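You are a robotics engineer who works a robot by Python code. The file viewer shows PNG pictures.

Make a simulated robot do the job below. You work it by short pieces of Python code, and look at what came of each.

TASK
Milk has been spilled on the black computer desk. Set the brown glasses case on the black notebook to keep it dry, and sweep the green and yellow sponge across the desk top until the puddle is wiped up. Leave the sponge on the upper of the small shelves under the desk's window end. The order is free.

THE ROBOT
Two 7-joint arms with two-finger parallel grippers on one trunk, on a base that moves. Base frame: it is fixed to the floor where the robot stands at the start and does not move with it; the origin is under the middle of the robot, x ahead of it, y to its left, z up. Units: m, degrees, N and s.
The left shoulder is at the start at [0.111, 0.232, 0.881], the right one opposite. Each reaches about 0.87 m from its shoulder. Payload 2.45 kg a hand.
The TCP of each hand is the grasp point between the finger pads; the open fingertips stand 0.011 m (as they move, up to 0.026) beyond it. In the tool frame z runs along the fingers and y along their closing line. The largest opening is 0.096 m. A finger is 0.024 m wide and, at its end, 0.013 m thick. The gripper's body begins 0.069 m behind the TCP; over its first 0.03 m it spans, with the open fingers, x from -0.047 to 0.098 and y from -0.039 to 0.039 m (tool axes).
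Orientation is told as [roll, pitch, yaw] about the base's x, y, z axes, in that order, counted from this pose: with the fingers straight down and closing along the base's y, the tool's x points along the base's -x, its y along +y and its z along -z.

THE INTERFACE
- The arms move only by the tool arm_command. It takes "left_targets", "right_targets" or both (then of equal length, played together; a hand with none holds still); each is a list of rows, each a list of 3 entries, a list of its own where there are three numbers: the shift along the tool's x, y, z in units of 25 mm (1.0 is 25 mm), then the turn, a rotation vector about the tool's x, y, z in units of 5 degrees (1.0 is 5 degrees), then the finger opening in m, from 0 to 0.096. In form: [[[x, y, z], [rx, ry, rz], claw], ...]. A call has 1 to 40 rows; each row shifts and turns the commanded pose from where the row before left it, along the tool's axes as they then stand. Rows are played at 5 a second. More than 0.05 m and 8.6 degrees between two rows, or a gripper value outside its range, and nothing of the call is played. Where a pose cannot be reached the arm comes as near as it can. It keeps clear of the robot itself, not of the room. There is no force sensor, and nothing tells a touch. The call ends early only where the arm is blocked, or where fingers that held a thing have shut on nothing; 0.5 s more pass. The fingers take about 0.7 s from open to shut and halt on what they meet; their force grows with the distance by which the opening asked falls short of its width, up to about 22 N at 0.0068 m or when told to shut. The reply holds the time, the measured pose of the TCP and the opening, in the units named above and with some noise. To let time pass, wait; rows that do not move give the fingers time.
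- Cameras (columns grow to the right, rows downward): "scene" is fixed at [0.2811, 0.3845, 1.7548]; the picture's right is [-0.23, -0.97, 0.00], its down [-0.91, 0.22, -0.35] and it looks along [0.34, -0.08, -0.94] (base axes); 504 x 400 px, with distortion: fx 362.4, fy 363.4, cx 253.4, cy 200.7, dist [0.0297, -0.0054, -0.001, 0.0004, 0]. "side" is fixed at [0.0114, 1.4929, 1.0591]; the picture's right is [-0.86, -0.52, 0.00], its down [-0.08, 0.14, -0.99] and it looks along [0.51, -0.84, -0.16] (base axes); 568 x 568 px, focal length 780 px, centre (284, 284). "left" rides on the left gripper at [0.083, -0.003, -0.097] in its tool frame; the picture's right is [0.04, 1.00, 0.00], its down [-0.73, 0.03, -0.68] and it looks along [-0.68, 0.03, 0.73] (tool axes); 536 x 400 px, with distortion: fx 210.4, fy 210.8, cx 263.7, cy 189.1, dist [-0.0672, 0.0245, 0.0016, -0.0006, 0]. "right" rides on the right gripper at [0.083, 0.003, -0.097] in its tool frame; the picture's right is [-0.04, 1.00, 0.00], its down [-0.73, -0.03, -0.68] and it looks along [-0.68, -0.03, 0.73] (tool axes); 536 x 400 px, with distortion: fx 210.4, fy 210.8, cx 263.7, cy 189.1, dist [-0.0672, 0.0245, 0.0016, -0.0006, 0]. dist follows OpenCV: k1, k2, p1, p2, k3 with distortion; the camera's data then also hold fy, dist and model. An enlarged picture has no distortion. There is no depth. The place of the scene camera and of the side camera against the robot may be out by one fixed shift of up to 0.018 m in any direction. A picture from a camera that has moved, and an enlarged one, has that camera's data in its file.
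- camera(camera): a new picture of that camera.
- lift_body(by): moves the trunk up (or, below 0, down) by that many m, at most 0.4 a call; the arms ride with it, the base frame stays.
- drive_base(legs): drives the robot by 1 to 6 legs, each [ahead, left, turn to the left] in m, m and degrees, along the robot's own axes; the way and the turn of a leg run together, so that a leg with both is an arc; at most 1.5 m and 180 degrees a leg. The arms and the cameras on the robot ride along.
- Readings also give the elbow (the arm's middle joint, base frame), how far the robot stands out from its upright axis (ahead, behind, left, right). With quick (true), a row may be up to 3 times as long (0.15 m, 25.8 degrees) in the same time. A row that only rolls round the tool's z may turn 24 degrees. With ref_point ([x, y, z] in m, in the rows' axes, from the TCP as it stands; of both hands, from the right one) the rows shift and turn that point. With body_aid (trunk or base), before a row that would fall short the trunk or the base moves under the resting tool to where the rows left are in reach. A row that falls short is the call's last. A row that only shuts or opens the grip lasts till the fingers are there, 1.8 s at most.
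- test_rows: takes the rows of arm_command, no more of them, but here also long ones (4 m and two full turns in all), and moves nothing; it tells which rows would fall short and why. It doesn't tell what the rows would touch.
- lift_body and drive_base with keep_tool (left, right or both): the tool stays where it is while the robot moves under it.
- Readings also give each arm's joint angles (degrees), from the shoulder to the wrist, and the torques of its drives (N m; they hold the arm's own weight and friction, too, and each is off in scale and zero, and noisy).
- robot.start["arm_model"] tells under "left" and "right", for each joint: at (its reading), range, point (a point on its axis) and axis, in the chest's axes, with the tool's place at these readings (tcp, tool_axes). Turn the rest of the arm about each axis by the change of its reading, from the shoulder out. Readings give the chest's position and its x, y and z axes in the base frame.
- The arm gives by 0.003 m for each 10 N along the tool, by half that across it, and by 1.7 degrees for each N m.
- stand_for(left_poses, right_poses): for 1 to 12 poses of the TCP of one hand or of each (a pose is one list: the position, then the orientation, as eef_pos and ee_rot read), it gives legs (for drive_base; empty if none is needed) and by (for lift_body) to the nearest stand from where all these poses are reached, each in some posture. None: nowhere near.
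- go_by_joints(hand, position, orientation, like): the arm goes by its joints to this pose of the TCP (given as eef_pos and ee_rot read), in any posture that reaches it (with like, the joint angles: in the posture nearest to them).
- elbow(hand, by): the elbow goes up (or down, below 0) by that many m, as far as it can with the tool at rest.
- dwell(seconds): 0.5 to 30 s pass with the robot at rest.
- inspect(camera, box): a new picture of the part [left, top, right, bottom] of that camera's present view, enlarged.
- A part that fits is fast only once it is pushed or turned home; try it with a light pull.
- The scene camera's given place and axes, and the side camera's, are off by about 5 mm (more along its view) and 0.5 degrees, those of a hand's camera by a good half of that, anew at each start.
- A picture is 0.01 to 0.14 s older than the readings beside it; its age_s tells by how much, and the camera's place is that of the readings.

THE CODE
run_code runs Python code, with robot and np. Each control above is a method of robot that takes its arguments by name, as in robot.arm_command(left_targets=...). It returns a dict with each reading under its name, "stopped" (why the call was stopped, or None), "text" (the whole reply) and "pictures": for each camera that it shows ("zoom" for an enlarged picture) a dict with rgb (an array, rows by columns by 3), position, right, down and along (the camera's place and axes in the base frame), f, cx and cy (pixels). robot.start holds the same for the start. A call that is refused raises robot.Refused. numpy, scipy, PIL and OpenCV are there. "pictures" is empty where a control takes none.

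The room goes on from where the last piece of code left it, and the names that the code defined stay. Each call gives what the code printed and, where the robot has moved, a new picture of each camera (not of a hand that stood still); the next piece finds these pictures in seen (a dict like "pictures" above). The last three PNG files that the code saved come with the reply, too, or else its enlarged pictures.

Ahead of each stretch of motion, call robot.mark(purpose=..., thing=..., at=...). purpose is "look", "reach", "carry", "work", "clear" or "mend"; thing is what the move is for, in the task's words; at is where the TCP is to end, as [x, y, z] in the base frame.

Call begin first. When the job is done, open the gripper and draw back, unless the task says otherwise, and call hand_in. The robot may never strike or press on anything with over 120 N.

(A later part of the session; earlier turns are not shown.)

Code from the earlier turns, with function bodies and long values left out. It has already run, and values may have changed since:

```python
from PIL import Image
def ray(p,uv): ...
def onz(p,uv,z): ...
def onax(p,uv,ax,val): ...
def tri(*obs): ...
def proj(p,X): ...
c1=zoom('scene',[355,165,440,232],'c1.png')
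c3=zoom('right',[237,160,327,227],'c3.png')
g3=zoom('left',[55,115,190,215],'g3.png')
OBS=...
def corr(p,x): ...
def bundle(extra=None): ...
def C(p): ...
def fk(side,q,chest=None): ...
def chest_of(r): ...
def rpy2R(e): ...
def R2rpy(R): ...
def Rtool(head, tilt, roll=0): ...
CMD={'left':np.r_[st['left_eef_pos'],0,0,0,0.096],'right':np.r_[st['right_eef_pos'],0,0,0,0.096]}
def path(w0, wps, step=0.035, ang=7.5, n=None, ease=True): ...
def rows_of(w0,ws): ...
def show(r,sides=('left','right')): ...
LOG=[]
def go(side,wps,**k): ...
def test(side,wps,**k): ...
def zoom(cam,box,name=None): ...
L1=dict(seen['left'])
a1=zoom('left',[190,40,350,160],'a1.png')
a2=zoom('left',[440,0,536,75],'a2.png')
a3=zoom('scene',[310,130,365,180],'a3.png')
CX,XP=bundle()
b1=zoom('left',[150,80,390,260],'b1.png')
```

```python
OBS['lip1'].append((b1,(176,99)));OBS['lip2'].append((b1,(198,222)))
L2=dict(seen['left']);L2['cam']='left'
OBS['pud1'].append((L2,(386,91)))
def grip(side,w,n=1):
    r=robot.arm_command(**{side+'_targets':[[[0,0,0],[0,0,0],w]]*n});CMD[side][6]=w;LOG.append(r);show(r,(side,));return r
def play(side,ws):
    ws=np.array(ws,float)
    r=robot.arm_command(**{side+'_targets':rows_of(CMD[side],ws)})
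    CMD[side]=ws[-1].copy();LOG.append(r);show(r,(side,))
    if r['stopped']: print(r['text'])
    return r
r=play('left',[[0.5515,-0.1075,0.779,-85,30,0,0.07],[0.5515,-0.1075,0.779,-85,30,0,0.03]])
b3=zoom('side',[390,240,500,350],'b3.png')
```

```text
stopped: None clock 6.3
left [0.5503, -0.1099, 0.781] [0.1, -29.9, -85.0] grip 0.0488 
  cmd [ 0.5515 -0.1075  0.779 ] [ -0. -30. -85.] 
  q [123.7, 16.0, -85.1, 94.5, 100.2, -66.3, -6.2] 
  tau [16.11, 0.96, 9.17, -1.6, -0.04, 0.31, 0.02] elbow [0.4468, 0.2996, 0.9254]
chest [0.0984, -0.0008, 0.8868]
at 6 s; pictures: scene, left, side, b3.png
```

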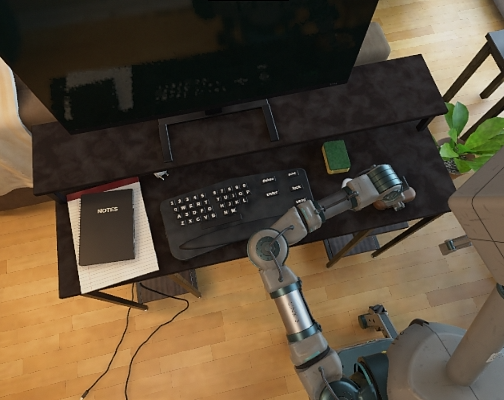

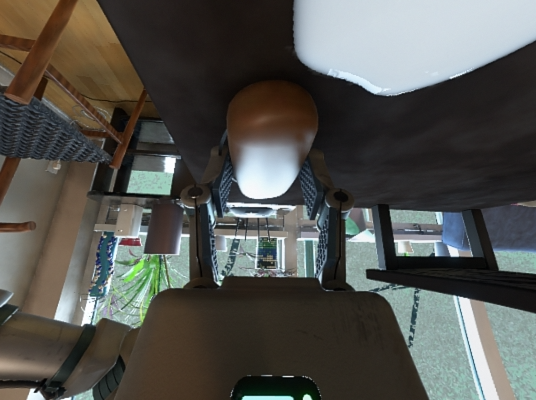

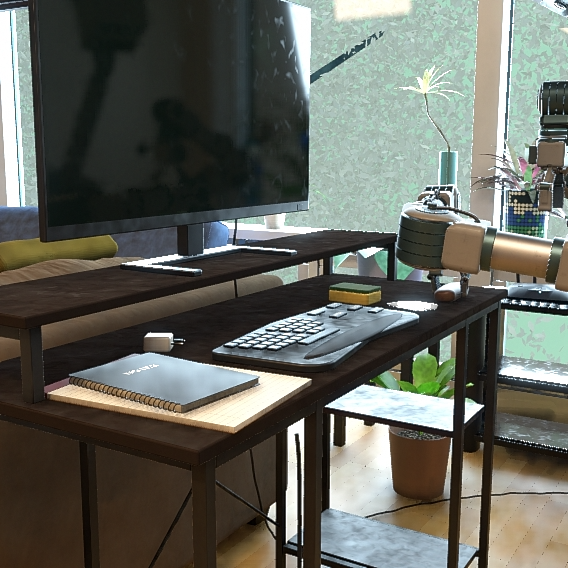

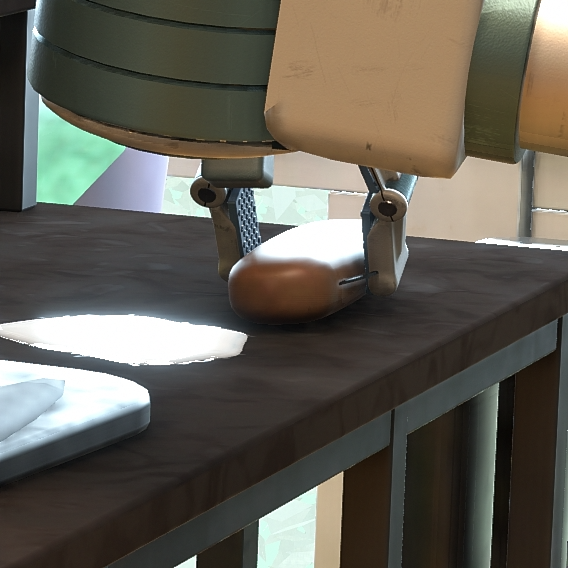

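```python
wps=[[0.552,-0.095,0.85,-83,30,0,0.03],[0.585,0.12,0.895,-52,30,0,0.03],[0.605,0.42,0.895,-15,30,0,0.03],[0.635,0.675,0.86,10,30,0,0.03],[0.64,0.705,0.818,12,30,0,0.03]]
t=test('left',wps)
if 'every row is in reach' in t['text']:
    robot.mark(purpose="carry",thing="brown glasses case",at=[0.64,0.705,0.80])
    r=go('left',wps)
    d1=zoom('side',[60,290,290,440],'d1.png')
    d2=zoom('left',[100,0,440,254],'d2.png')
```

```text
28 every row is in reach
stopped: None clock 13.0
left [0.6389, 0.7029, 0.8188] [0.2, -29.8, 11.7] grip 0.0488 
  cmd [0.64  0.705 0.818] [  0. -30.  12.] 
  q [131.0, 69.0, -87.3, 48.8, 87.5, -76.0, -9.2] 
  tau [11.86, -5.34, 6.61, 0.26, 0.13, 0.41, 0.02] elbow [0.2572, 0.5416, 0.9202]
chest [0.0981, 0.0029, 0.8882]
at 13 s; pictures: scene, left, side, d1.png, d2.png
```

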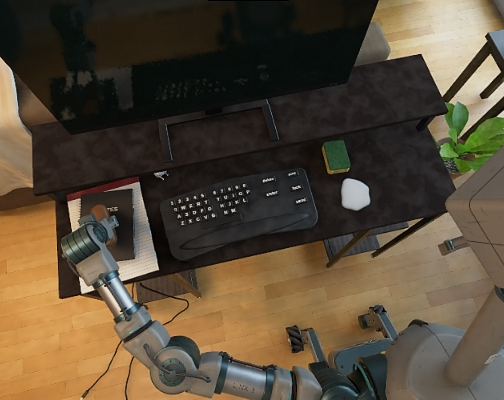

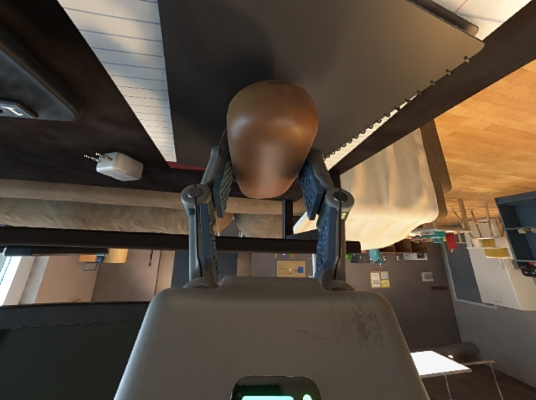

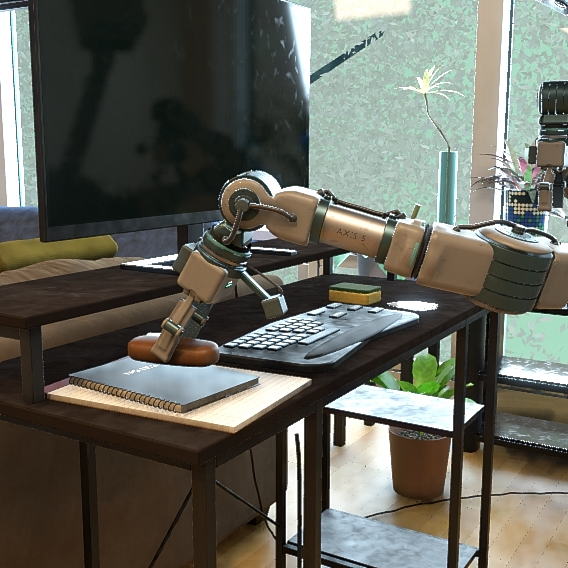

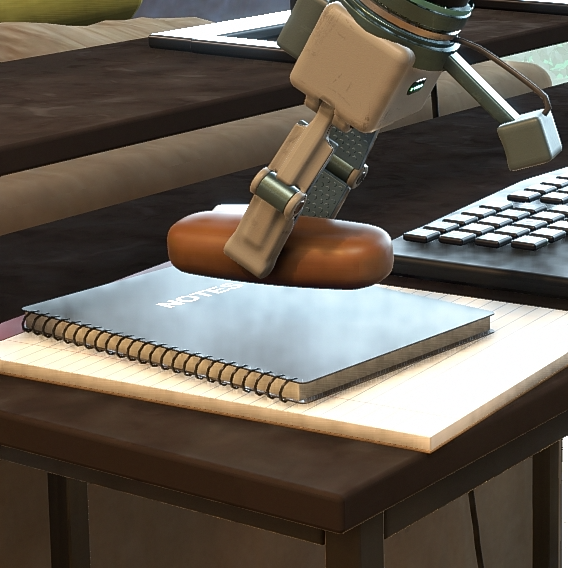

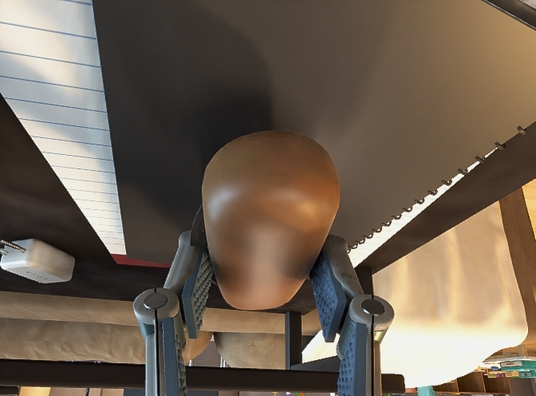

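```python
L3=dict(seen['left']);L3['cam']='left'
OBS['nb1'].append((L3,(486,43)));OBS['nb3'].append((d2,(127,259)))
CX,XP=bundle()
print('case bottom',onax(C(d1),(300,288),1,0.715),'tcp px',proj(C(d1),r['left_eef_pos']))
print('pad thickness',onax(C(d1),(431,437),1,0.792),onax(C(d1),(431,452),1,0.792))
```

```text
scene [ 0.0077  0.0027 -0.0036] [ 0.0547  0.2467 -0.3161]
side [ 0.0091 -0.001   0.0021] [-0.3197  0.0596 -0.2591]
left [-0.0018  0.0007 -0.0052] [-0.1364 -0.3105 -0.1639]
right [-0.0029  0.001   0.0082] [-0.1058 -0.1725  0.0823]
sp_fl [0.7692 0.0377 0.7793] [0.0022 0.0022 0.0025] [[-2.0, 0.5], [-1.4, -1.7], [-0.3, -1.9]]
sp_fr [ 0.7669 -0.0274  0.7793] [0.0025 0.002  0.0025] [[-0.4, -2.2], [0.3, -0.8], [1.0, 0.0]]
sp_nr [ 0.6702 -0.0209  0.7794] [0.0019 0.0014 0.0024] [[0.3, -0.5], [0.3, 6.3], [-0.8, 0.9], [-0.3, -0.3]]
sp_nl [0.6721 0.0438 0.779 ] [0.0019 0.002  0.0024] [[2.2, 0.6], [1.1, 3.2], [0.0, 0.4]]
pad1 [0.4885 0.7931 0.7536] [0.0018 0.0027 0.0029] [[1.3, -0.0], [-0.4, -0.5], [0.7, 0.2]]
pad2 [0.5046 0.5837 0.7539] [0.0016 0.0022 0.0029] [[-0.0, -0.6], [-0.2, 0.7], [-0.1, -0.6]]
nb1 [0.563  0.7921 0.7654] [0.0015 0.0025 0.0027] [[-0.7, -0.6], [1.8, 0.0], [0.7, 1.4], [-0.0, 0.1]]
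nb2 [0.5485 0.6434 0.7655] [0.0019 0.0024 0.0028] [[0.3, -1.6], [1.0, -0.0], [1.1, 0.7]]
nb3 [0.7565 0.6241 0.766 ] [0.0029 0.0018 0.0028] [[-0.3, -0.7], [-0.4, 0.6], [-0.3, -2.4]]
nb4 [0.7689 0.7742 0.7659] [0.003  0.003  0.0028] [[-1.6, 1.7], [-0.3, -0.0], [-3.7, -0.7]]
dk1 [0.4907 0.8552 0.7456] [0.0024 0.0031 0.0032] [[0.7, 1.0], [-0.6, -0.2]]
lip1 [ 0.5264 -0.0759  0.7677] [0.0014 0.0012 0.0022] [[-1.6, 0.3], [-1.9, 0.7], [0.3, 0.2], [-0.1, -0.6], [-4.2, -0.5], [1.1, -0.2]]
lip2 [ 0.5331 -0.1612  0.7674] [0.0015 0.0015 0.0022] [[1.5, -0.0], [0.9, -0.1], [-0.5, 0.3], [-1.5, -0.6], [4.0, 0.4]]
sh1 [ 0.5143 -0.2741  0.4731] [0.0023 0.0028 0.0037] [[-0.1, -0.2], [0.5, 0.6], [-0.5, -1.1], [0.0, -0.1]]
sh2 [ 0.5158 -0.0688  0.4732] [0.0024 0.0025 0.0037] [[0.6, 0.8], [-0.0, 0.6]]
lo1 [ 0.5141 -0.2751  0.1161] [0.0047 0.0065 0.0172] [[0.0, -0.0], [-0.0, 0.1]]
ris [ 0.7433 -0.3168  0.8607] [0.0029 0.0035 0.0032] [[-0.4, 0.2], [-0.1, 0.8], [-0.4, 0.6]]
pud1 [ 0.6055 -0.0623  0.7486] [0.0016 0.0014 0.0024] [[-0.5, 0.5], [0.5, 0.7], [-0.2, -4.1], [2.0, 1.0], [0.7, 0.4]]
case bottom [0.6248 0.715  0.785 ] tcp px [292.2685 217.4026]
pad thickness [0.4881 0.792  0.753 ] [0.4881 0.792  0.7458]
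at 13 s; pictures: none, as the robot has not moved
```

```python
r=play('left',[[0.643,0.706,0.809,12,30,0,0.03],[0.644,0.707,0.801,12,30,0,0.03],[0.644,0.707,0.7965,12,30,0,0.03]])
d3=zoom('side',[100,320,240,420],'d3.png')
```

```text
stopped: None clock 14.0
left [0.6427, 0.7061, 0.8008] [0.2, -30.1, 11.6] grip 0.0488 
  cmd [0.644  0.707  0.7965] [  0. -30.  12.] 
  q [128.3, 68.8, -86.9, 48.1, 88.4, -73.5, -9.8] 
  tau [9.61, -4.53, 5.27, -0.01, 0.11, 0.14, 0.01] elbow [0.2571, 0.5434, 0.9156]
chest [0.0976, 0.0025, 0.8884]
at 14 s; pictures: scene, left, side, d3.png
```

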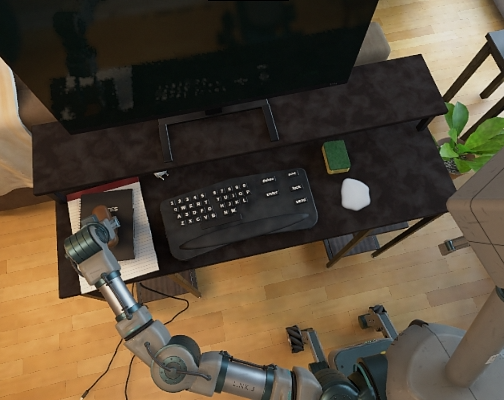

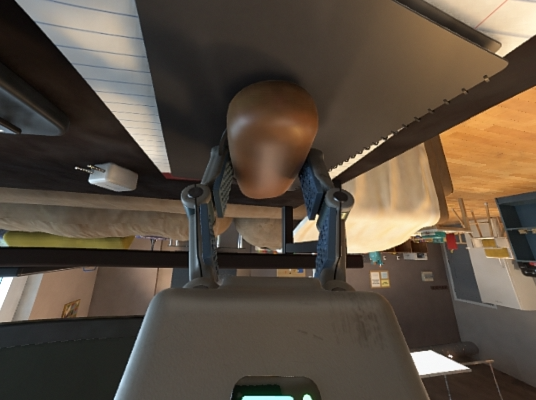

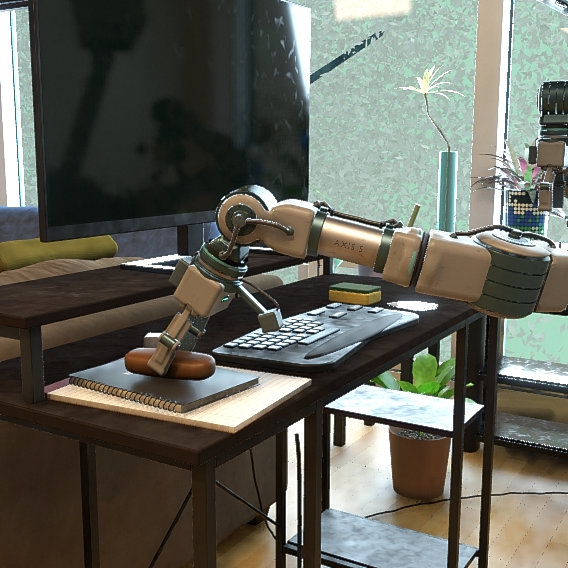

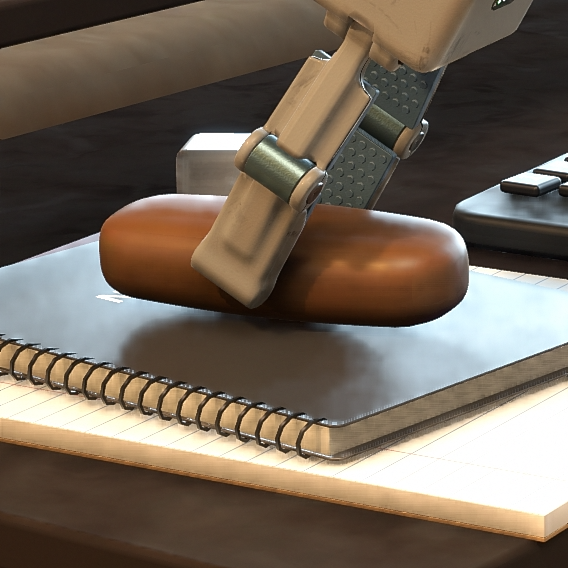

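```python
robot.mark(purpose="clear",thing="brown glasses case",at=[0.50,0.62,1.0])
w=CMD['left'].copy();w[6]=0.088
ws=np.vstack([w,path(w,[[0.61,0.70,0.865,12,30,0,0.088],[0.50,0.62,1.0,12,25,0,0.088]])])
r=play('left',ws)
d4=zoom('scene',[40,160,200,310],'d4.png')
d5=zoom('scene',[300,125,420,225],'d5.png')
```

```text
stopped: None clock 17.1
left [0.4995, 0.6165, 1.0012] [-0.1, -25.1, 12.3] grip 0.088 
  cmd [0.5  0.62 1.  ] [  0. -25.  12.] 
  q [153.9, 75.6, -78.4, 74.3, 80.8, -113.5, 7.0] 
  tau [7.69, -13.19, 5.89, 0.9, -0.16, 0.29, 0.01] elbow [0.198, 0.559, 0.9543]
chest [0.0978, 0.0026, 0.8878]
at 17 s; pictures: scene, left, side, d4.png, d5.png
```

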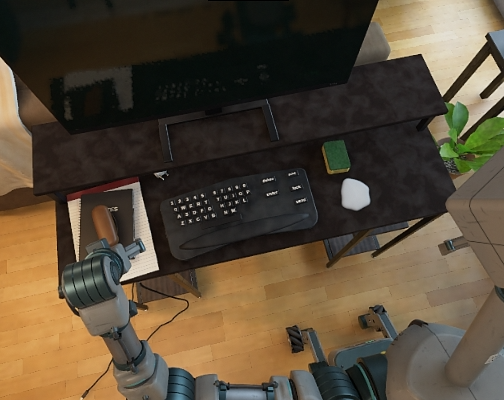

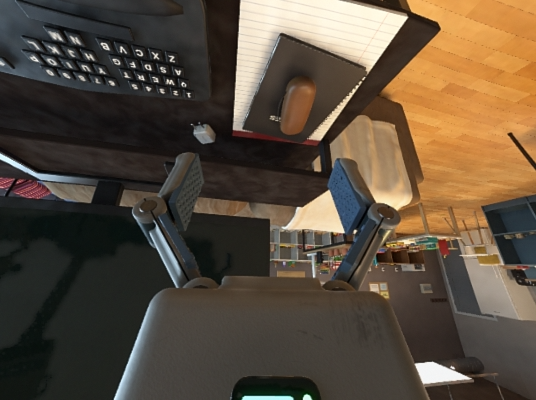

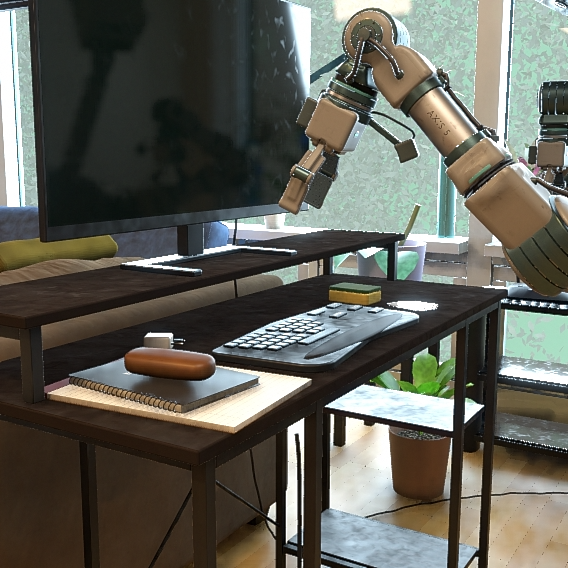

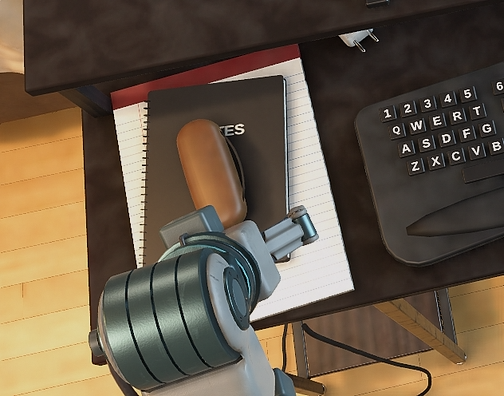

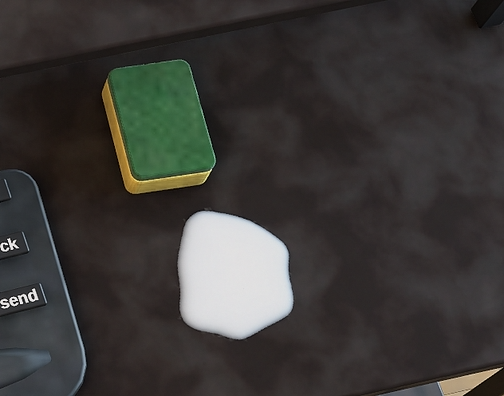

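```python
print('puddle',[onz(C(d5),uv,0.7485)[:2] for uv in [(203,210),(243,216),(286,245),(293,300),(246,339),(192,328),(178,265),(186,222)]])
print('sponge',[onz(C(a3),uv,0.779)[:2] for uv in [(141,100),(299,76),(361,298),(196,319)]])
print('kbd',[onz(C(d5),uv,0.757)[:2] for uv in [(36,182),(85,352)]])
# camera box in the tool frame (left hand, picture d1)
rr=LOG[3];Tp=np.array(rr['left_eef_pos']);TR=rpy2R(rr['left_ee_rot'])
def intool(p,uv,yy=0.0):
    o,d=ray(C(p),uv);o=TR.T@(o-Tp);d=TR.T@d;return o+d*(yy-o[1])/d[1]
print(Tp,'cam box',intool(d1,(510,171),0.018),intool(d1,(550,162),0.018),intool(d1,(550,162),-0.02),intool(d1,(561,147),-0.02))
print('finger corners',intool(d1,(262,279),0.033),intool(d1,(222,250),0.035))
print('chair leg',tri((C(L1),(156,85)),(C(L2),(148,87))),onz(C(L1),(156,85),0),onz(C(L2),(85,42),0),onz(C(L1),(115,152),0.45),onz(C(L1),(62,88),0.45))
base=[[0.645,0.005,0.85,-3,43,0,0.096],[0.70,0.009,0.778,-3,43,0,0.096],[0.59,0.05,0.78,0,43,0,0.06],[0.57,-0.11,0.778,0,43,0,0.06]]
for name,tail in {
 'right':[[0.52,-0.18,0.82,15,43,0,0.06],[0.405,-0.26,0.79,40,43,0,0.06],[0.40,-0.24,0.64,30,43,0,0.06],[0.42,-0.175,0.54,0,43,0,0.06],[0.57,-0.17,0.51,0,43,0,0.06]],
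 'right2':[[0.52,-0.16,0.82,15,43,0,0.06],[0.405,-0.2,0.79,55,43,0,0.06],[0.40,-0.2,0.64,40,43,0,0.06],[0.42,-0.175,0.54,0,43,0,0.06],[0.57,-0.17,0.51,0,43,0,0.06]],
 'upright':[[0.52,-0.14,0.82,0,35,0,0.06],[0.39,-0.17,0.80,0,15,0,0.06],[0.39,-0.17,0.64,0,25,0,0.06],[0.42,-0.175,0.54,0,43,0,0.06],[0.57,-0.17,0.51,0,43,0,0.06]],
 'left':[[0.52,-0.09,0.82,0,43,0,0.06],[0.39,-0.05,0.80,0,43,0,0.06],[0.39,-0.07,0.64,0,43,0,0.06],[0.42,-0.175,0.54,0,43,0,0.06],[0.57,-0.17,0.51,0,43,0,0.06]]}.items():
    print(name);test('right',base+tail,n=40)
```

```text
puddle [array([ 0.6506, -0.0102]), array([ 0.6389, -0.0385]), array([ 0.6085, -0.0625]), array([ 0.565 , -0.0526]), array([ 0.5436, -0.008 ]), array([0.5609, 0.0283]), array([0.6115, 0.0227]), array([0.644 , 0.0057])]
sponge [array([0.7687, 0.0351]), array([ 0.765 , -0.0278]), array([ 0.6688, -0.0206]), array([0.6745, 0.0426])]
kbd [array([0.6989, 0.1105]), array([0.5586, 0.1137])]
[0.6389 0.7029 0.8188] cam box [ 0.0939  0.018  -0.0983] [ 0.1091  0.018  -0.1141] [ 0.1017 -0.02   -0.1002] [ 0.1027 -0.02   -0.1103]
finger corners [0.0117 0.033  0.0227] [-0.0142  0.035   0.0214]
chair leg (array([-0.0672, -1.0621, -0.1104]), [0.0017, 0.0017]) [-0.0014 -0.9369  0.    ] [-0.1643 -0.703   0.    ] [-0.0968 -0.8952  0.45  ] [-0.0151 -0.4748  0.45  ]
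right
40 right hand would fall short: row 25, 26, 27, 28, 29, 30, 31, 32, 33, 34 (row 25: joint 4 at its end (1 is at the shoulder); short by 0.035 m and 6.0 degrees; another posture of the arm reaches the last pose; with body_aid the robot looks for a place from which the rows are in reach)
right2
40 right hand would fall short: row 24, 25, 26, 27, 28, 29, 30, 31, 32, 33, 34, 35 (row 24: joint 4 at its end (1 is at the shoulder); short by 0.025 m and 8.0 degrees; another posture of the arm reaches the last pose; with body_aid the robot looks for a place from which the rows are in reach)
upright
40 right hand would fall short: row 28, 29, 30, 31, 32, 33, 34, 35 (row 28: joint 4 at its end (1 is at the shoulder); short by 0.023 m and 0.0 degrees; another posture of the arm reaches the last pose; with body_aid the robot looks for a place from which the rows are in reach)
left
40 right hand would fall short: row 26, 27, 28, 29, 30, 31, 32, 33, 34, 35 (row 26: joint 4 at its end (1 is at the shoulder); short by 0.036 m and 0.0 degrees; another posture of the arm reaches the last pose; with body_aid the robot looks for a place from which the rows are in reach)
at 17 s; pictures: scene, side
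```

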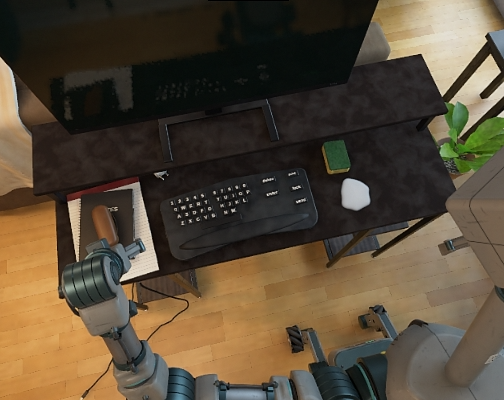

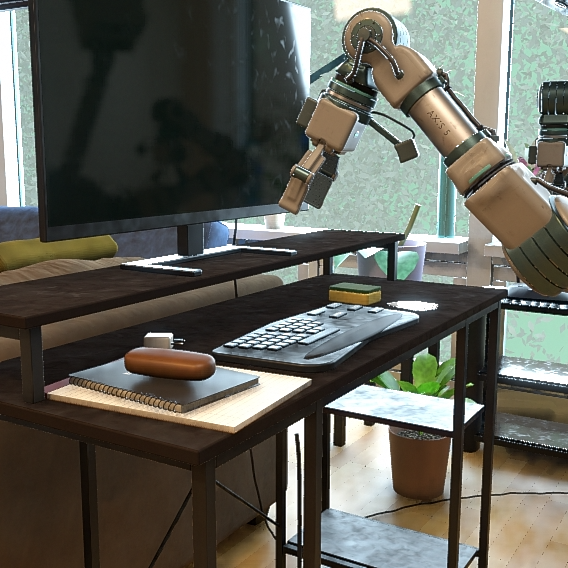

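```python
robot.mark(purpose="reach",thing="green and yellow sponge",at=[0.703,0.0085,0.777])
r=go('right',[[0.53,-0.04,0.905,-3,27,0,0.096],[0.655,0.012,0.828,-4.4,45,0,0.096]])
R1=dict(r['pictures']['right']) if 'right' in r['pictures'] else None
e1=zoom('right',[170,30,370,180],'e1.png')
e2=zoom('side',[310,190,470,350],'e2.png')
for n in('sp_nl','sp_nr','sp_fl','sp_fr'): print(n,proj(C(e1),XP[n]),proj(e1,XP[n]))
```

```text
stopped: None clock 20.6
right [0.6547, 0.0118, 0.8323] [-0.3, -45.1, -4.4] grip 0.096 
  cmd [0.655 0.012 0.828] [  0.  -45.   -4.4] 
  q [135.5, 14.6, -95.6, 98.7, -117.2, 85.5, -89.7] 
  tau [16.0, 1.86, 6.55, -2.47, -1.34, 0.18, 0.06] elbow [0.4326, -0.2899, 0.9892]
chest [0.0998, 0.0025, 0.8878]
sp_nl [389.2607 185.0783] [369.1714 203.57  ]
sp_nr [141.1558 202.955 ] [135.6199 219.2286]
sp_fl [341.6138 291.0082] [330.6438 298.736 ]
sp_fr [194.8706 297.8406] [189.0742 304.9116]
at 21 s; pictures: scene, right, side, e1.png, e2.png
```

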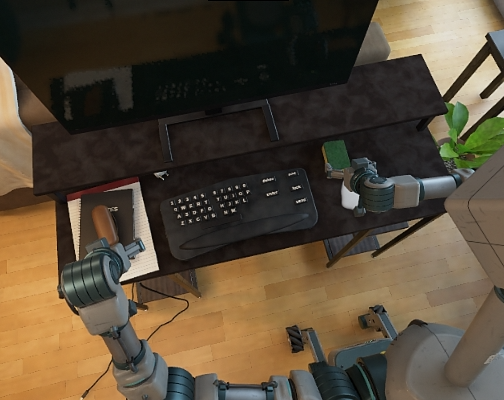

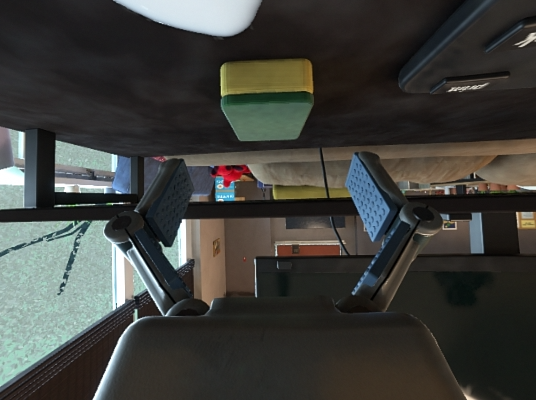

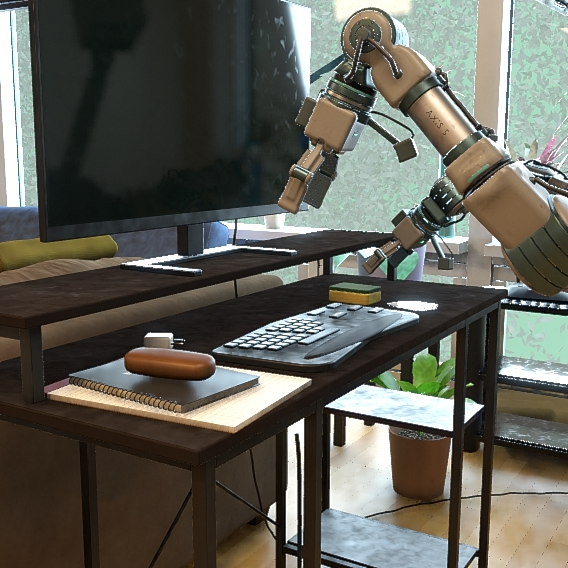

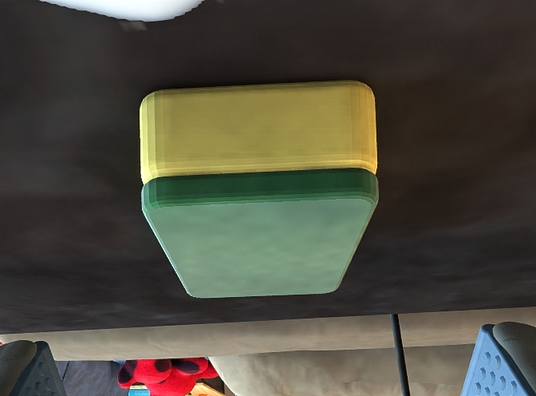

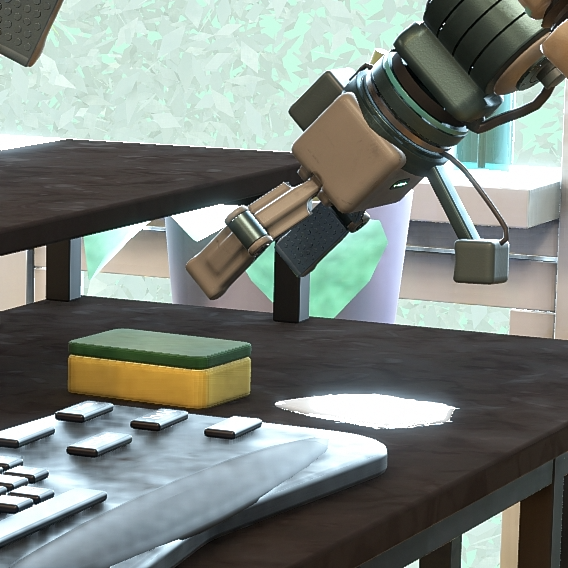

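```python
OBS['sp_nr'].append((e1,(141,208)));OBS['sp_nl'].append((e1,(381,197)));OBS['sp_fl'].append((e1,(335,293)));OBS['sp_fr'].append((e1,(190,298)))
CX,XP=bundle()
Tp=np.array(r['right_eef_pos']);TR=rpy2R(r['right_ee_rot'])
print('finger corner in tool',intool(e2,(212,300),0.055),intool(e2,(184,266),0.058),'cam box',intool(e2,(495,284),0.018),onax(C(e2),(495,284),1,0.04))
print('sponge bottom',onax(C(e1),(258,85),0,XP['sp_nr'][0]+0.002))
```

```text
scene [ 0.0073  0.0031 -0.0043] [ 0.0957  0.2745 -0.2968]
side [ 0.0088 -0.0015  0.0022] [-0.3089  0.0726 -0.2367]
left [-0.0019  0.0013 -0.0056] [-0.1159 -0.3114 -0.1523]
right [-0.0015  0.0009  0.0061] [-0.1748 -0.4023  0.1295]
sp_fl [0.7697 0.036  0.78  ] [0.002  0.0015 0.0019] [[-0.7, -0.1], [-3.2, -2.2], [0.1, -2.1], [0.9, 0.5]]
sp_fr [ 0.7665 -0.0286  0.7798] [0.0025 0.0016 0.002 ] [[0.6, -1.9], [-0.6, -1.9], [1.9, 0.1], [1.5, 1.7]]
sp_nr [ 0.6702 -0.0207  0.7801] [0.0016 0.0012 0.0019] [[-0.1, -0.3], [0.8, 5.7], [-0.9, 1.0], [-0.3, -0.5], [-0.8, 0.5]]
sp_nl [0.673  0.0432 0.7803] [0.0018 0.0013 0.0019] [[2.4, -0.7], [0.3, 4.3], [-0.9, -0.6], [0.2, -2.2]]
pad1 [0.4887 0.793  0.7543] [0.0018 0.0026 0.0028] [[1.2, 0.1], [-0.5, -0.5], [0.6, 0.2]]
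pad2 [0.5048 0.5837 0.7546] [0.0016 0.002  0.0027] [[0.0, -0.5], [-0.2, 0.7], [-0.2, -0.6]]
nb1 [0.5629 0.7921 0.7661] [0.0014 0.0024 0.0026] [[-0.8, -0.2], [2.2, 0.1], [1.1, 1.1], [-0.1, 0.1]]
nb2 [0.5487 0.6433 0.7662] [0.0019 0.0022 0.0026] [[0.3, -1.6], [1.0, -0.0], [1.1, 0.8]]
nb3 [0.7567 0.6239 0.7666] [0.0029 0.0017 0.0026] [[-0.3, -0.6], [-0.4, 0.7], [-0.3, -2.1]]
nb4 [0.7691 0.774  0.7666] [0.003  0.0029 0.0026] [[-1.6, 1.7], [-0.2, 0.1], [-3.7, -0.6]]
dk1 [0.491  0.855  0.7462] [0.0024 0.003  0.0031] [[0.8, 1.0], [-0.6, -0.2]]
lip1 [ 0.5264 -0.0759  0.7683] [0.0012 0.0012 0.002 ] [[-2.1, 0.6], [-2.2, 0.7], [0.5, 0.0], [-0.2, -0.4], [-4.2, -0.3], [1.1, -0.2]]
lip2 [ 0.5331 -0.1614  0.768 ] [0.0013 0.0014 0.002 ] [[1.2, 0.0], [1.0, -0.0], [-0.6, 0.1], [-1.4, -0.4], [4.1, 0.3]]
sh1 [ 0.5143 -0.2748  0.4733] [0.0022 0.0028 0.0037] [[0.0, 0.1], [1.1, 1.2], [-0.8, -1.1], [0.2, -0.0]]
sh2 [ 0.5159 -0.0694  0.4734] [0.0024 0.0026 0.0036] [[0.7, 1.0], [-0.0, 0.7]]
lo1 [ 0.515  -0.2777  0.1113] [0.0047 0.0067 0.0177] [[0.0, -0.0], [-0.0, 0.1]]
ris [ 0.7433 -0.3173  0.8613] [0.0027 0.0036 0.0031] [[-0.6, 0.2], [-0.2, 1.0], [-0.6, 0.6]]
pud1 [ 0.6056 -0.0623  0.749 ] [0.0013 0.0013 0.0021] [[-0.4, 0.7], [0.0, 0.8], [-0.2, -4.8], [2.1, 1.0], [0.6, 0.3]]
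finger corner in tool [0.0093 0.055  0.0097] [-0.0157  0.058   0.0088] cam box [ 0.1053  0.018  -0.1132] [0.5029 0.04   0.8372]
sponge bottom [0.6722 0.0119 0.7482]
at 21 s; pictures: none, as the robot has not moved
```

```python
r=go('right',[[0.703,0.0088,0.7745,-4.4,45,0,0.096]],step=0.025)
if r['stopped'] is None and 0.7745<r['right_eef_pos'][2]<0.7805 and abs(r['right_eef_pos'][1]-0.0088)<0.004:
    r=grip('right',0.052)
e3=zoom('side',[310,230,430,350],'e3.png')
```

```text
stopped: None clock 22.0
right [0.7024, 0.0086, 0.7765] [-0.3, -45.1, -4.3] grip 0.096 
  cmd [0.703  0.0088 0.7745] [  0.  -45.   -4.4] 
  q [129.7, 13.1, -99.5, 90.7, -122.6, 78.6, -92.3] 
  tau [16.73, 1.53, 6.77, -1.58, -1.41, 0.11, 0.04] elbow [0.4465, -0.2808, 0.9561]
chest [0.1, 0.0025, 0.8877]
stopped: None clock 22.9
right [0.7028, 0.0085, 0.7769] [-0.4, -45.0, -4.1] grip 0.0541 
  cmd [0.703  0.0088 0.7745] [  0.  -45.   -4.4] 
  q [129.7, 13.0, -99.5, 90.4, -122.5, 78.6, -92.5] 
  tau [15.71, 0.53, 5.97, -1.89, -0.87, 0.17, 0.0] elbow [0.4454, -0.2805, 0.9549]
chest [0.0997, 0.0025, 0.8878]
at 23 s; pictures: scene, right, side, e3.png
```

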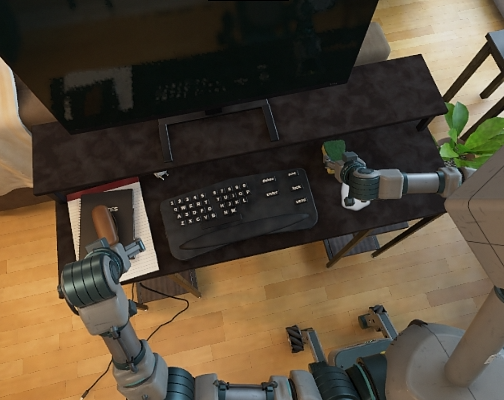

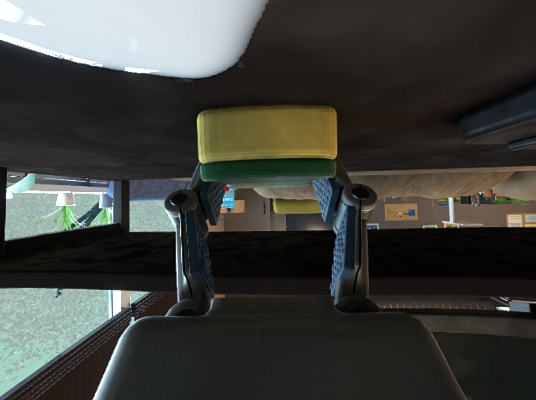

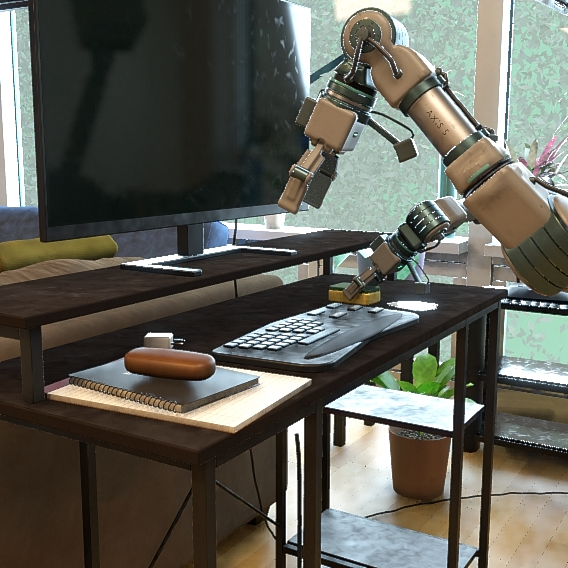

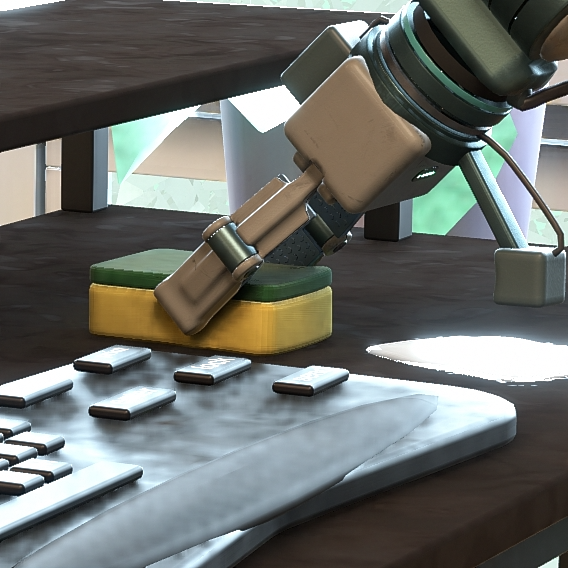

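```python
e4=zoom('side',[320,260,390,330],'e4.png')
e5=zoom('right',[170,80,370,230],'e5.png')
Tp=np.array(r['right_eef_pos']);TR=rpy2R(r['right_ee_rot'])
print(onax(C(e3),(189,335),1,0.042),onax(C(e3),(189,347),1,0.04))
```

```text
[0.7146 0.042  0.7552] [0.7155 0.04   0.7494]
at 23 s; pictures: e4.png, e5.png
```

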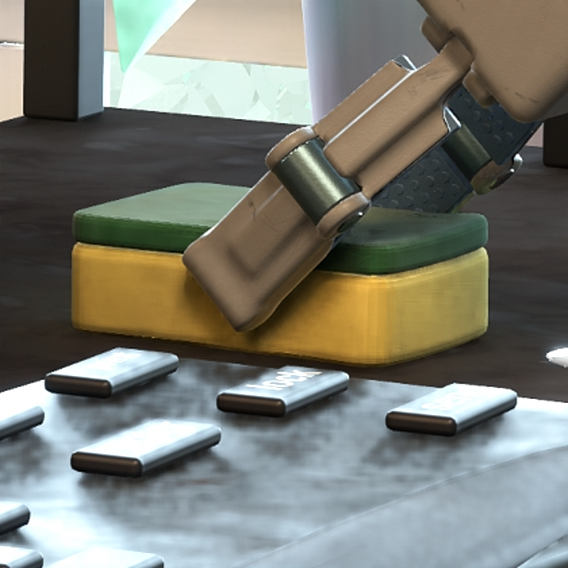

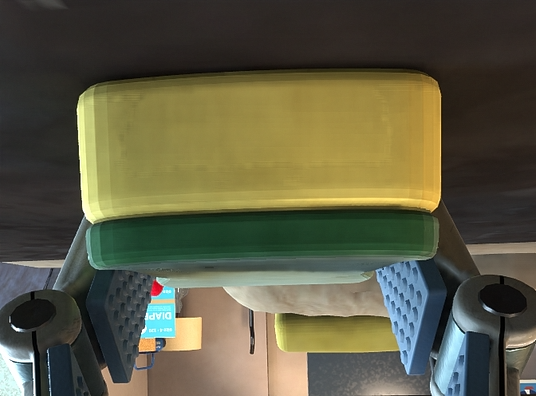

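```python
robot.mark(purpose="carry",thing="green and yellow sponge",at=[0.591,0.055,0.775])
G=0.048
CMD['right'][6]=G
r=go('right',[[0.69,0.016,0.793,-4,45,0,G],[0.61,0.052,0.793,0,45,0,G],[0.591,0.055,0.7725,0,45,0,G]],step=0.022)
f1=zoom('side',[340,250,450,360],'f1.png')
```

```text
stopped: None clock 24.9
right [0.592, 0.0519, 0.7763] [0.0, -45.1, -0.1] grip 0.0481 
  cmd [0.591  0.055  0.7725] [  0. -45.   0.] 
  q [132.6, 10.5, -98.4, 108.5, -121.5, 86.9, -78.8] 
  tau [12.03, -0.61, 4.98, -0.34, 0.55, 0.05, 0.0] elbow [0.4416, -0.2647, 0.9746]
chest [0.0994, 0.0026, 0.888]
at 25 s; pictures: scene, right, side, f1.png
```

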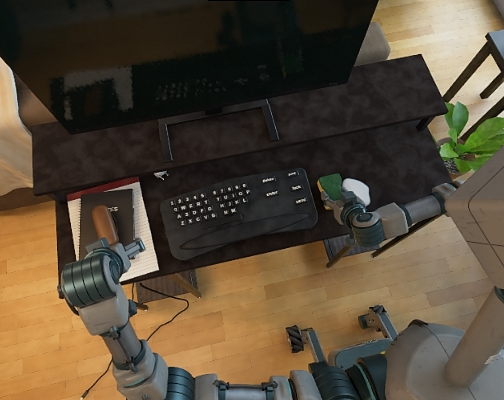

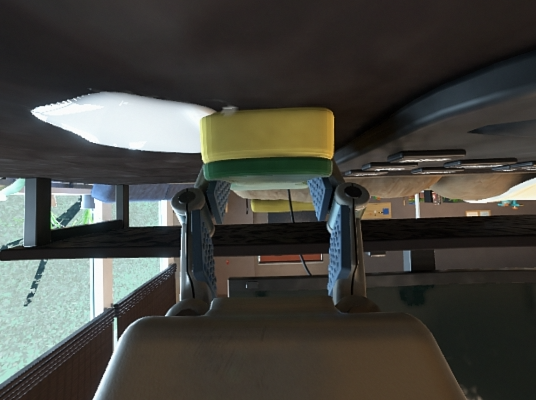

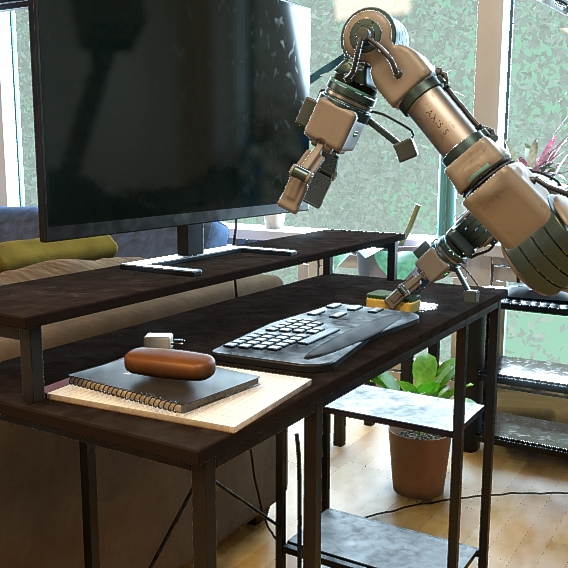

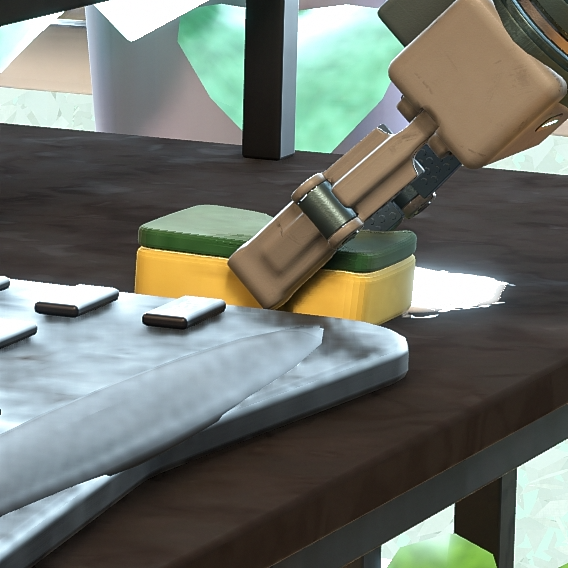

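```python
robot.mark(purpose="work",thing="milk puddle",at=[0.591,-0.105,0.775])
r=go('right',[[0.591,0.04,0.7715,0,45,0,G],[0.591,-0.105,0.7715,0,45,0,G]],step=0.015)
f2=zoom('scene',[300,135,440,245],'f2.png')
f3=zoom('side',[370,250,490,370],'f3.png')
```

```text
stopped: None clock 28.0
right [0.5892, -0.102, 0.7743] [0.2, -44.9, 0.0] grip 0.0496 
  cmd [ 0.591  -0.105   0.7715] [  0. -45.   0.] 
  q [134.4, 37.3, -101.6, 126.0, -124.3, 80.9, -86.3] 
  tau [11.86, -0.17, 3.64, -1.99, -0.01, 1.09, -0.02] elbow [0.3866, -0.4163, 0.9649]
chest [0.0972, 0.0027, 0.8879]
at 28 s; pictures: scene, right, side, f2.png, f3.png
```

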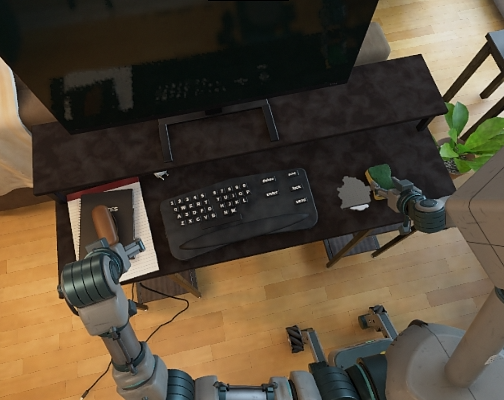

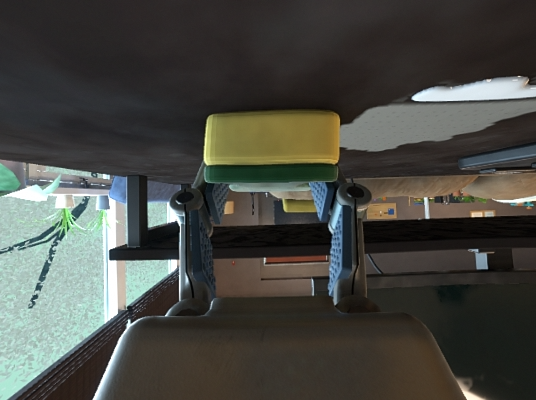

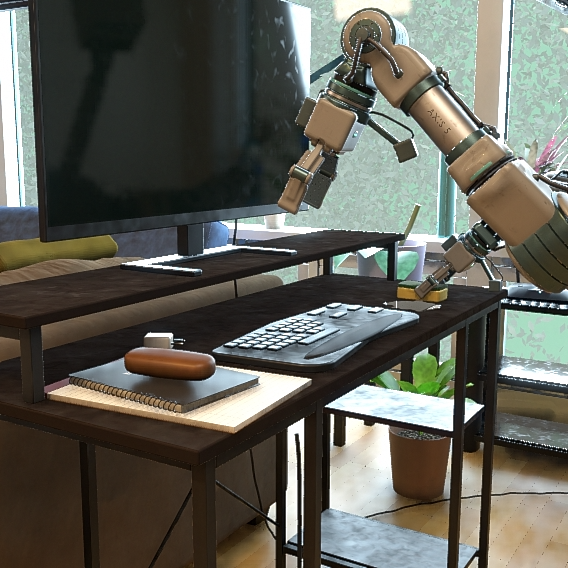

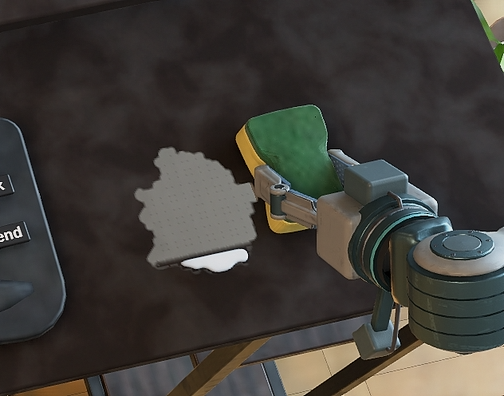

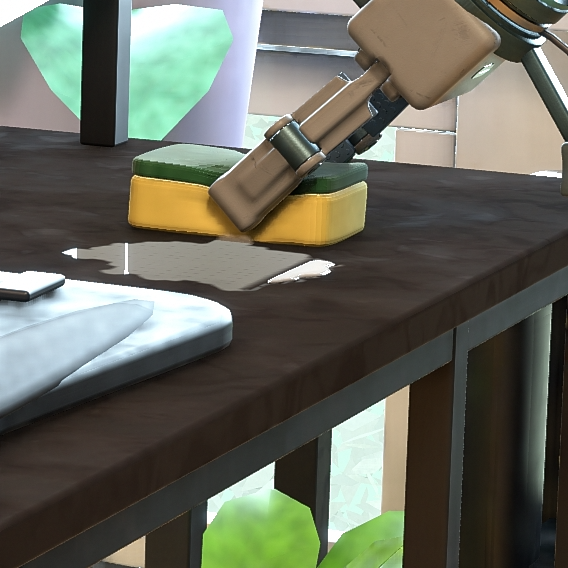

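```python
print('film',[onz(C(f2),uv,0.749)[:2] for uv in [(167,148),(200,152),(257,190),(255,238),(215,273),(152,266),(136,194),(154,160)]])
robot.mark(purpose="work",thing="milk puddle",at=[0.603,-0.115,0.775])
Z=0.7715
r=go('right',[[0.564,-0.085,Z,0,45,0,G],[0.561,-0.04,Z,0,45,0,G],[0.561,0.04,Z,0,45,0,G],[0.582,0.056,Z,0,45,0,G],[0.603,0.04,Z,0,45,0,G],[0.603,-0.115,Z,0,45,0,G]],step=0.015)
f4=zoom('scene',[300,135,440,245],'f4.png')
f5=zoom('side',[370,250,490,370],'f5.png')
```

```text
film [array([ 0.6577, -0.0083]), array([ 0.6478, -0.0344]), array([ 0.6038, -0.0696]), array([ 0.5636, -0.0533]), array([ 0.5421, -0.011 ]), array([0.5596, 0.0373]), array([0.6234, 0.0303]), array([0.6496, 0.0059])]
stopped: None clock 33.8
right [0.6022, -0.1142, 0.775] [0.2, -45.0, 0.0] grip 0.0496 
  cmd [ 0.603  -0.115   0.7715] [  0. -45.   0.] 
  q [134.5, 39.2, -102.2, 124.7, -124.6, 79.0, -88.7] 
  tau [12.06, 0.29, 4.26, -1.51, -0.18, 1.01, -0.11] elbow [0.3846, -0.4244, 0.9617]
chest [0.0979, 0.0031, 0.8867]
at 34 s; pictures: scene, right, side, f4.png, f5.png
```

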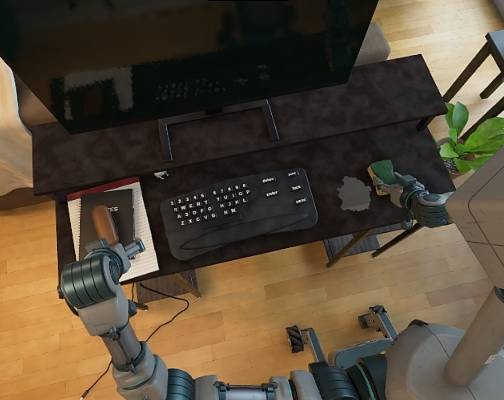

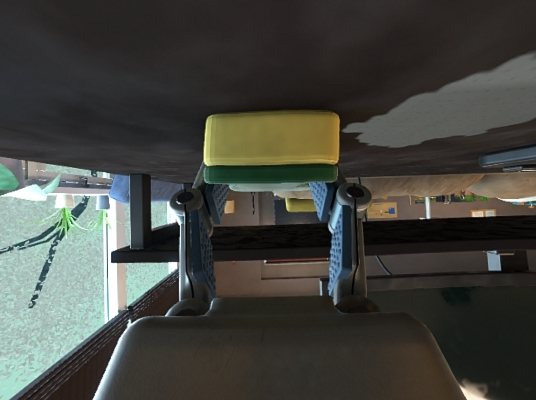

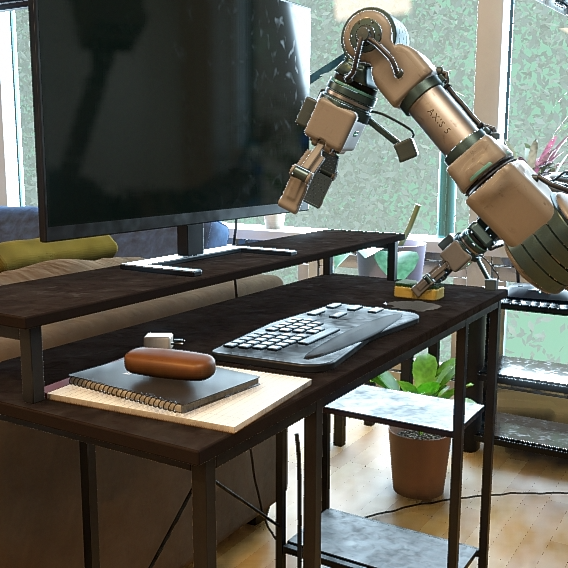

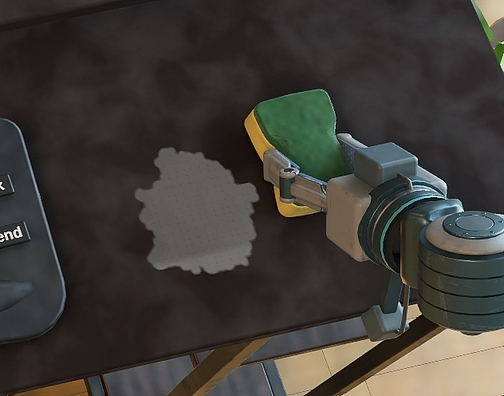

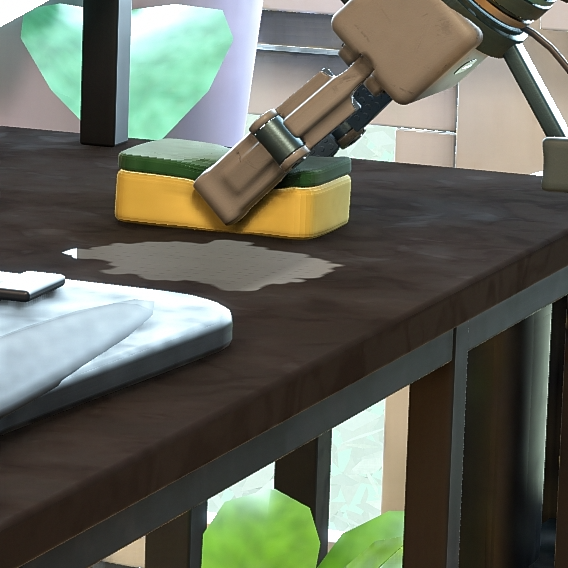

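```python
def filmval(p):
    im=p['rgb'].astype(float)
    out=[]
    for X in [(0.645,-0.01),(0.62,-0.01),(0.59,-0.01),(0.552,-0.01),(0.6,0.02),(0.6,-0.05),(0.6,0.07),(0.52,0)]:
        u,v=proj(C(p),[X[0],X[1],0.749]).round().astype(int);out.append(round(im[v-3:v+4,u-3:u+4].mean()))
    return out
print(filmval(f2),filmval(f4))
Z=0.7703
r=go('right',[[0.57,-0.095,Z,0,45,0,G],[0.565,-0.05,Z,0,45,0,G],[0.565,0.045,Z,0,45,0,G],[0.582,0.059,Z,0,45,0,G],[0.598,0.045,Z,0,45,0,G],[0.598,-0.115,Z,0,45,0,G]],step=0.013)
f6=zoom('scene',[300,135,440,245],'f6.png')
f7=zoom('side',[370,250,490,370],'f7.png')
print(filmval(f6))
```

```text
[122, 124, 124, 217, 121, 127, 44, 31] [91, 93, 92, 111, 90, 95, 44, 31]
stopped: None clock 40.4
right [0.5964, -0.1149, 0.774] [0.4, -45.1, -0.1] grip 0.0496 
  cmd [ 0.598  -0.115   0.7703] [  0. -45.   0.] 
  q [134.2, 39.5, -101.9, 125.7, -124.9, 79.5, -88.2] 
  tau [11.79, 0.13, 3.77, -1.81, -0.09, 0.95, -0.11] elbow [0.3839, -0.4246, 0.9652]
chest [0.0977, 0.0031, 0.8869]
[67, 70, 69, 81, 66, 69, 45, 31]
at 40 s; pictures: scene, right, side, f6.png, f7.png
```

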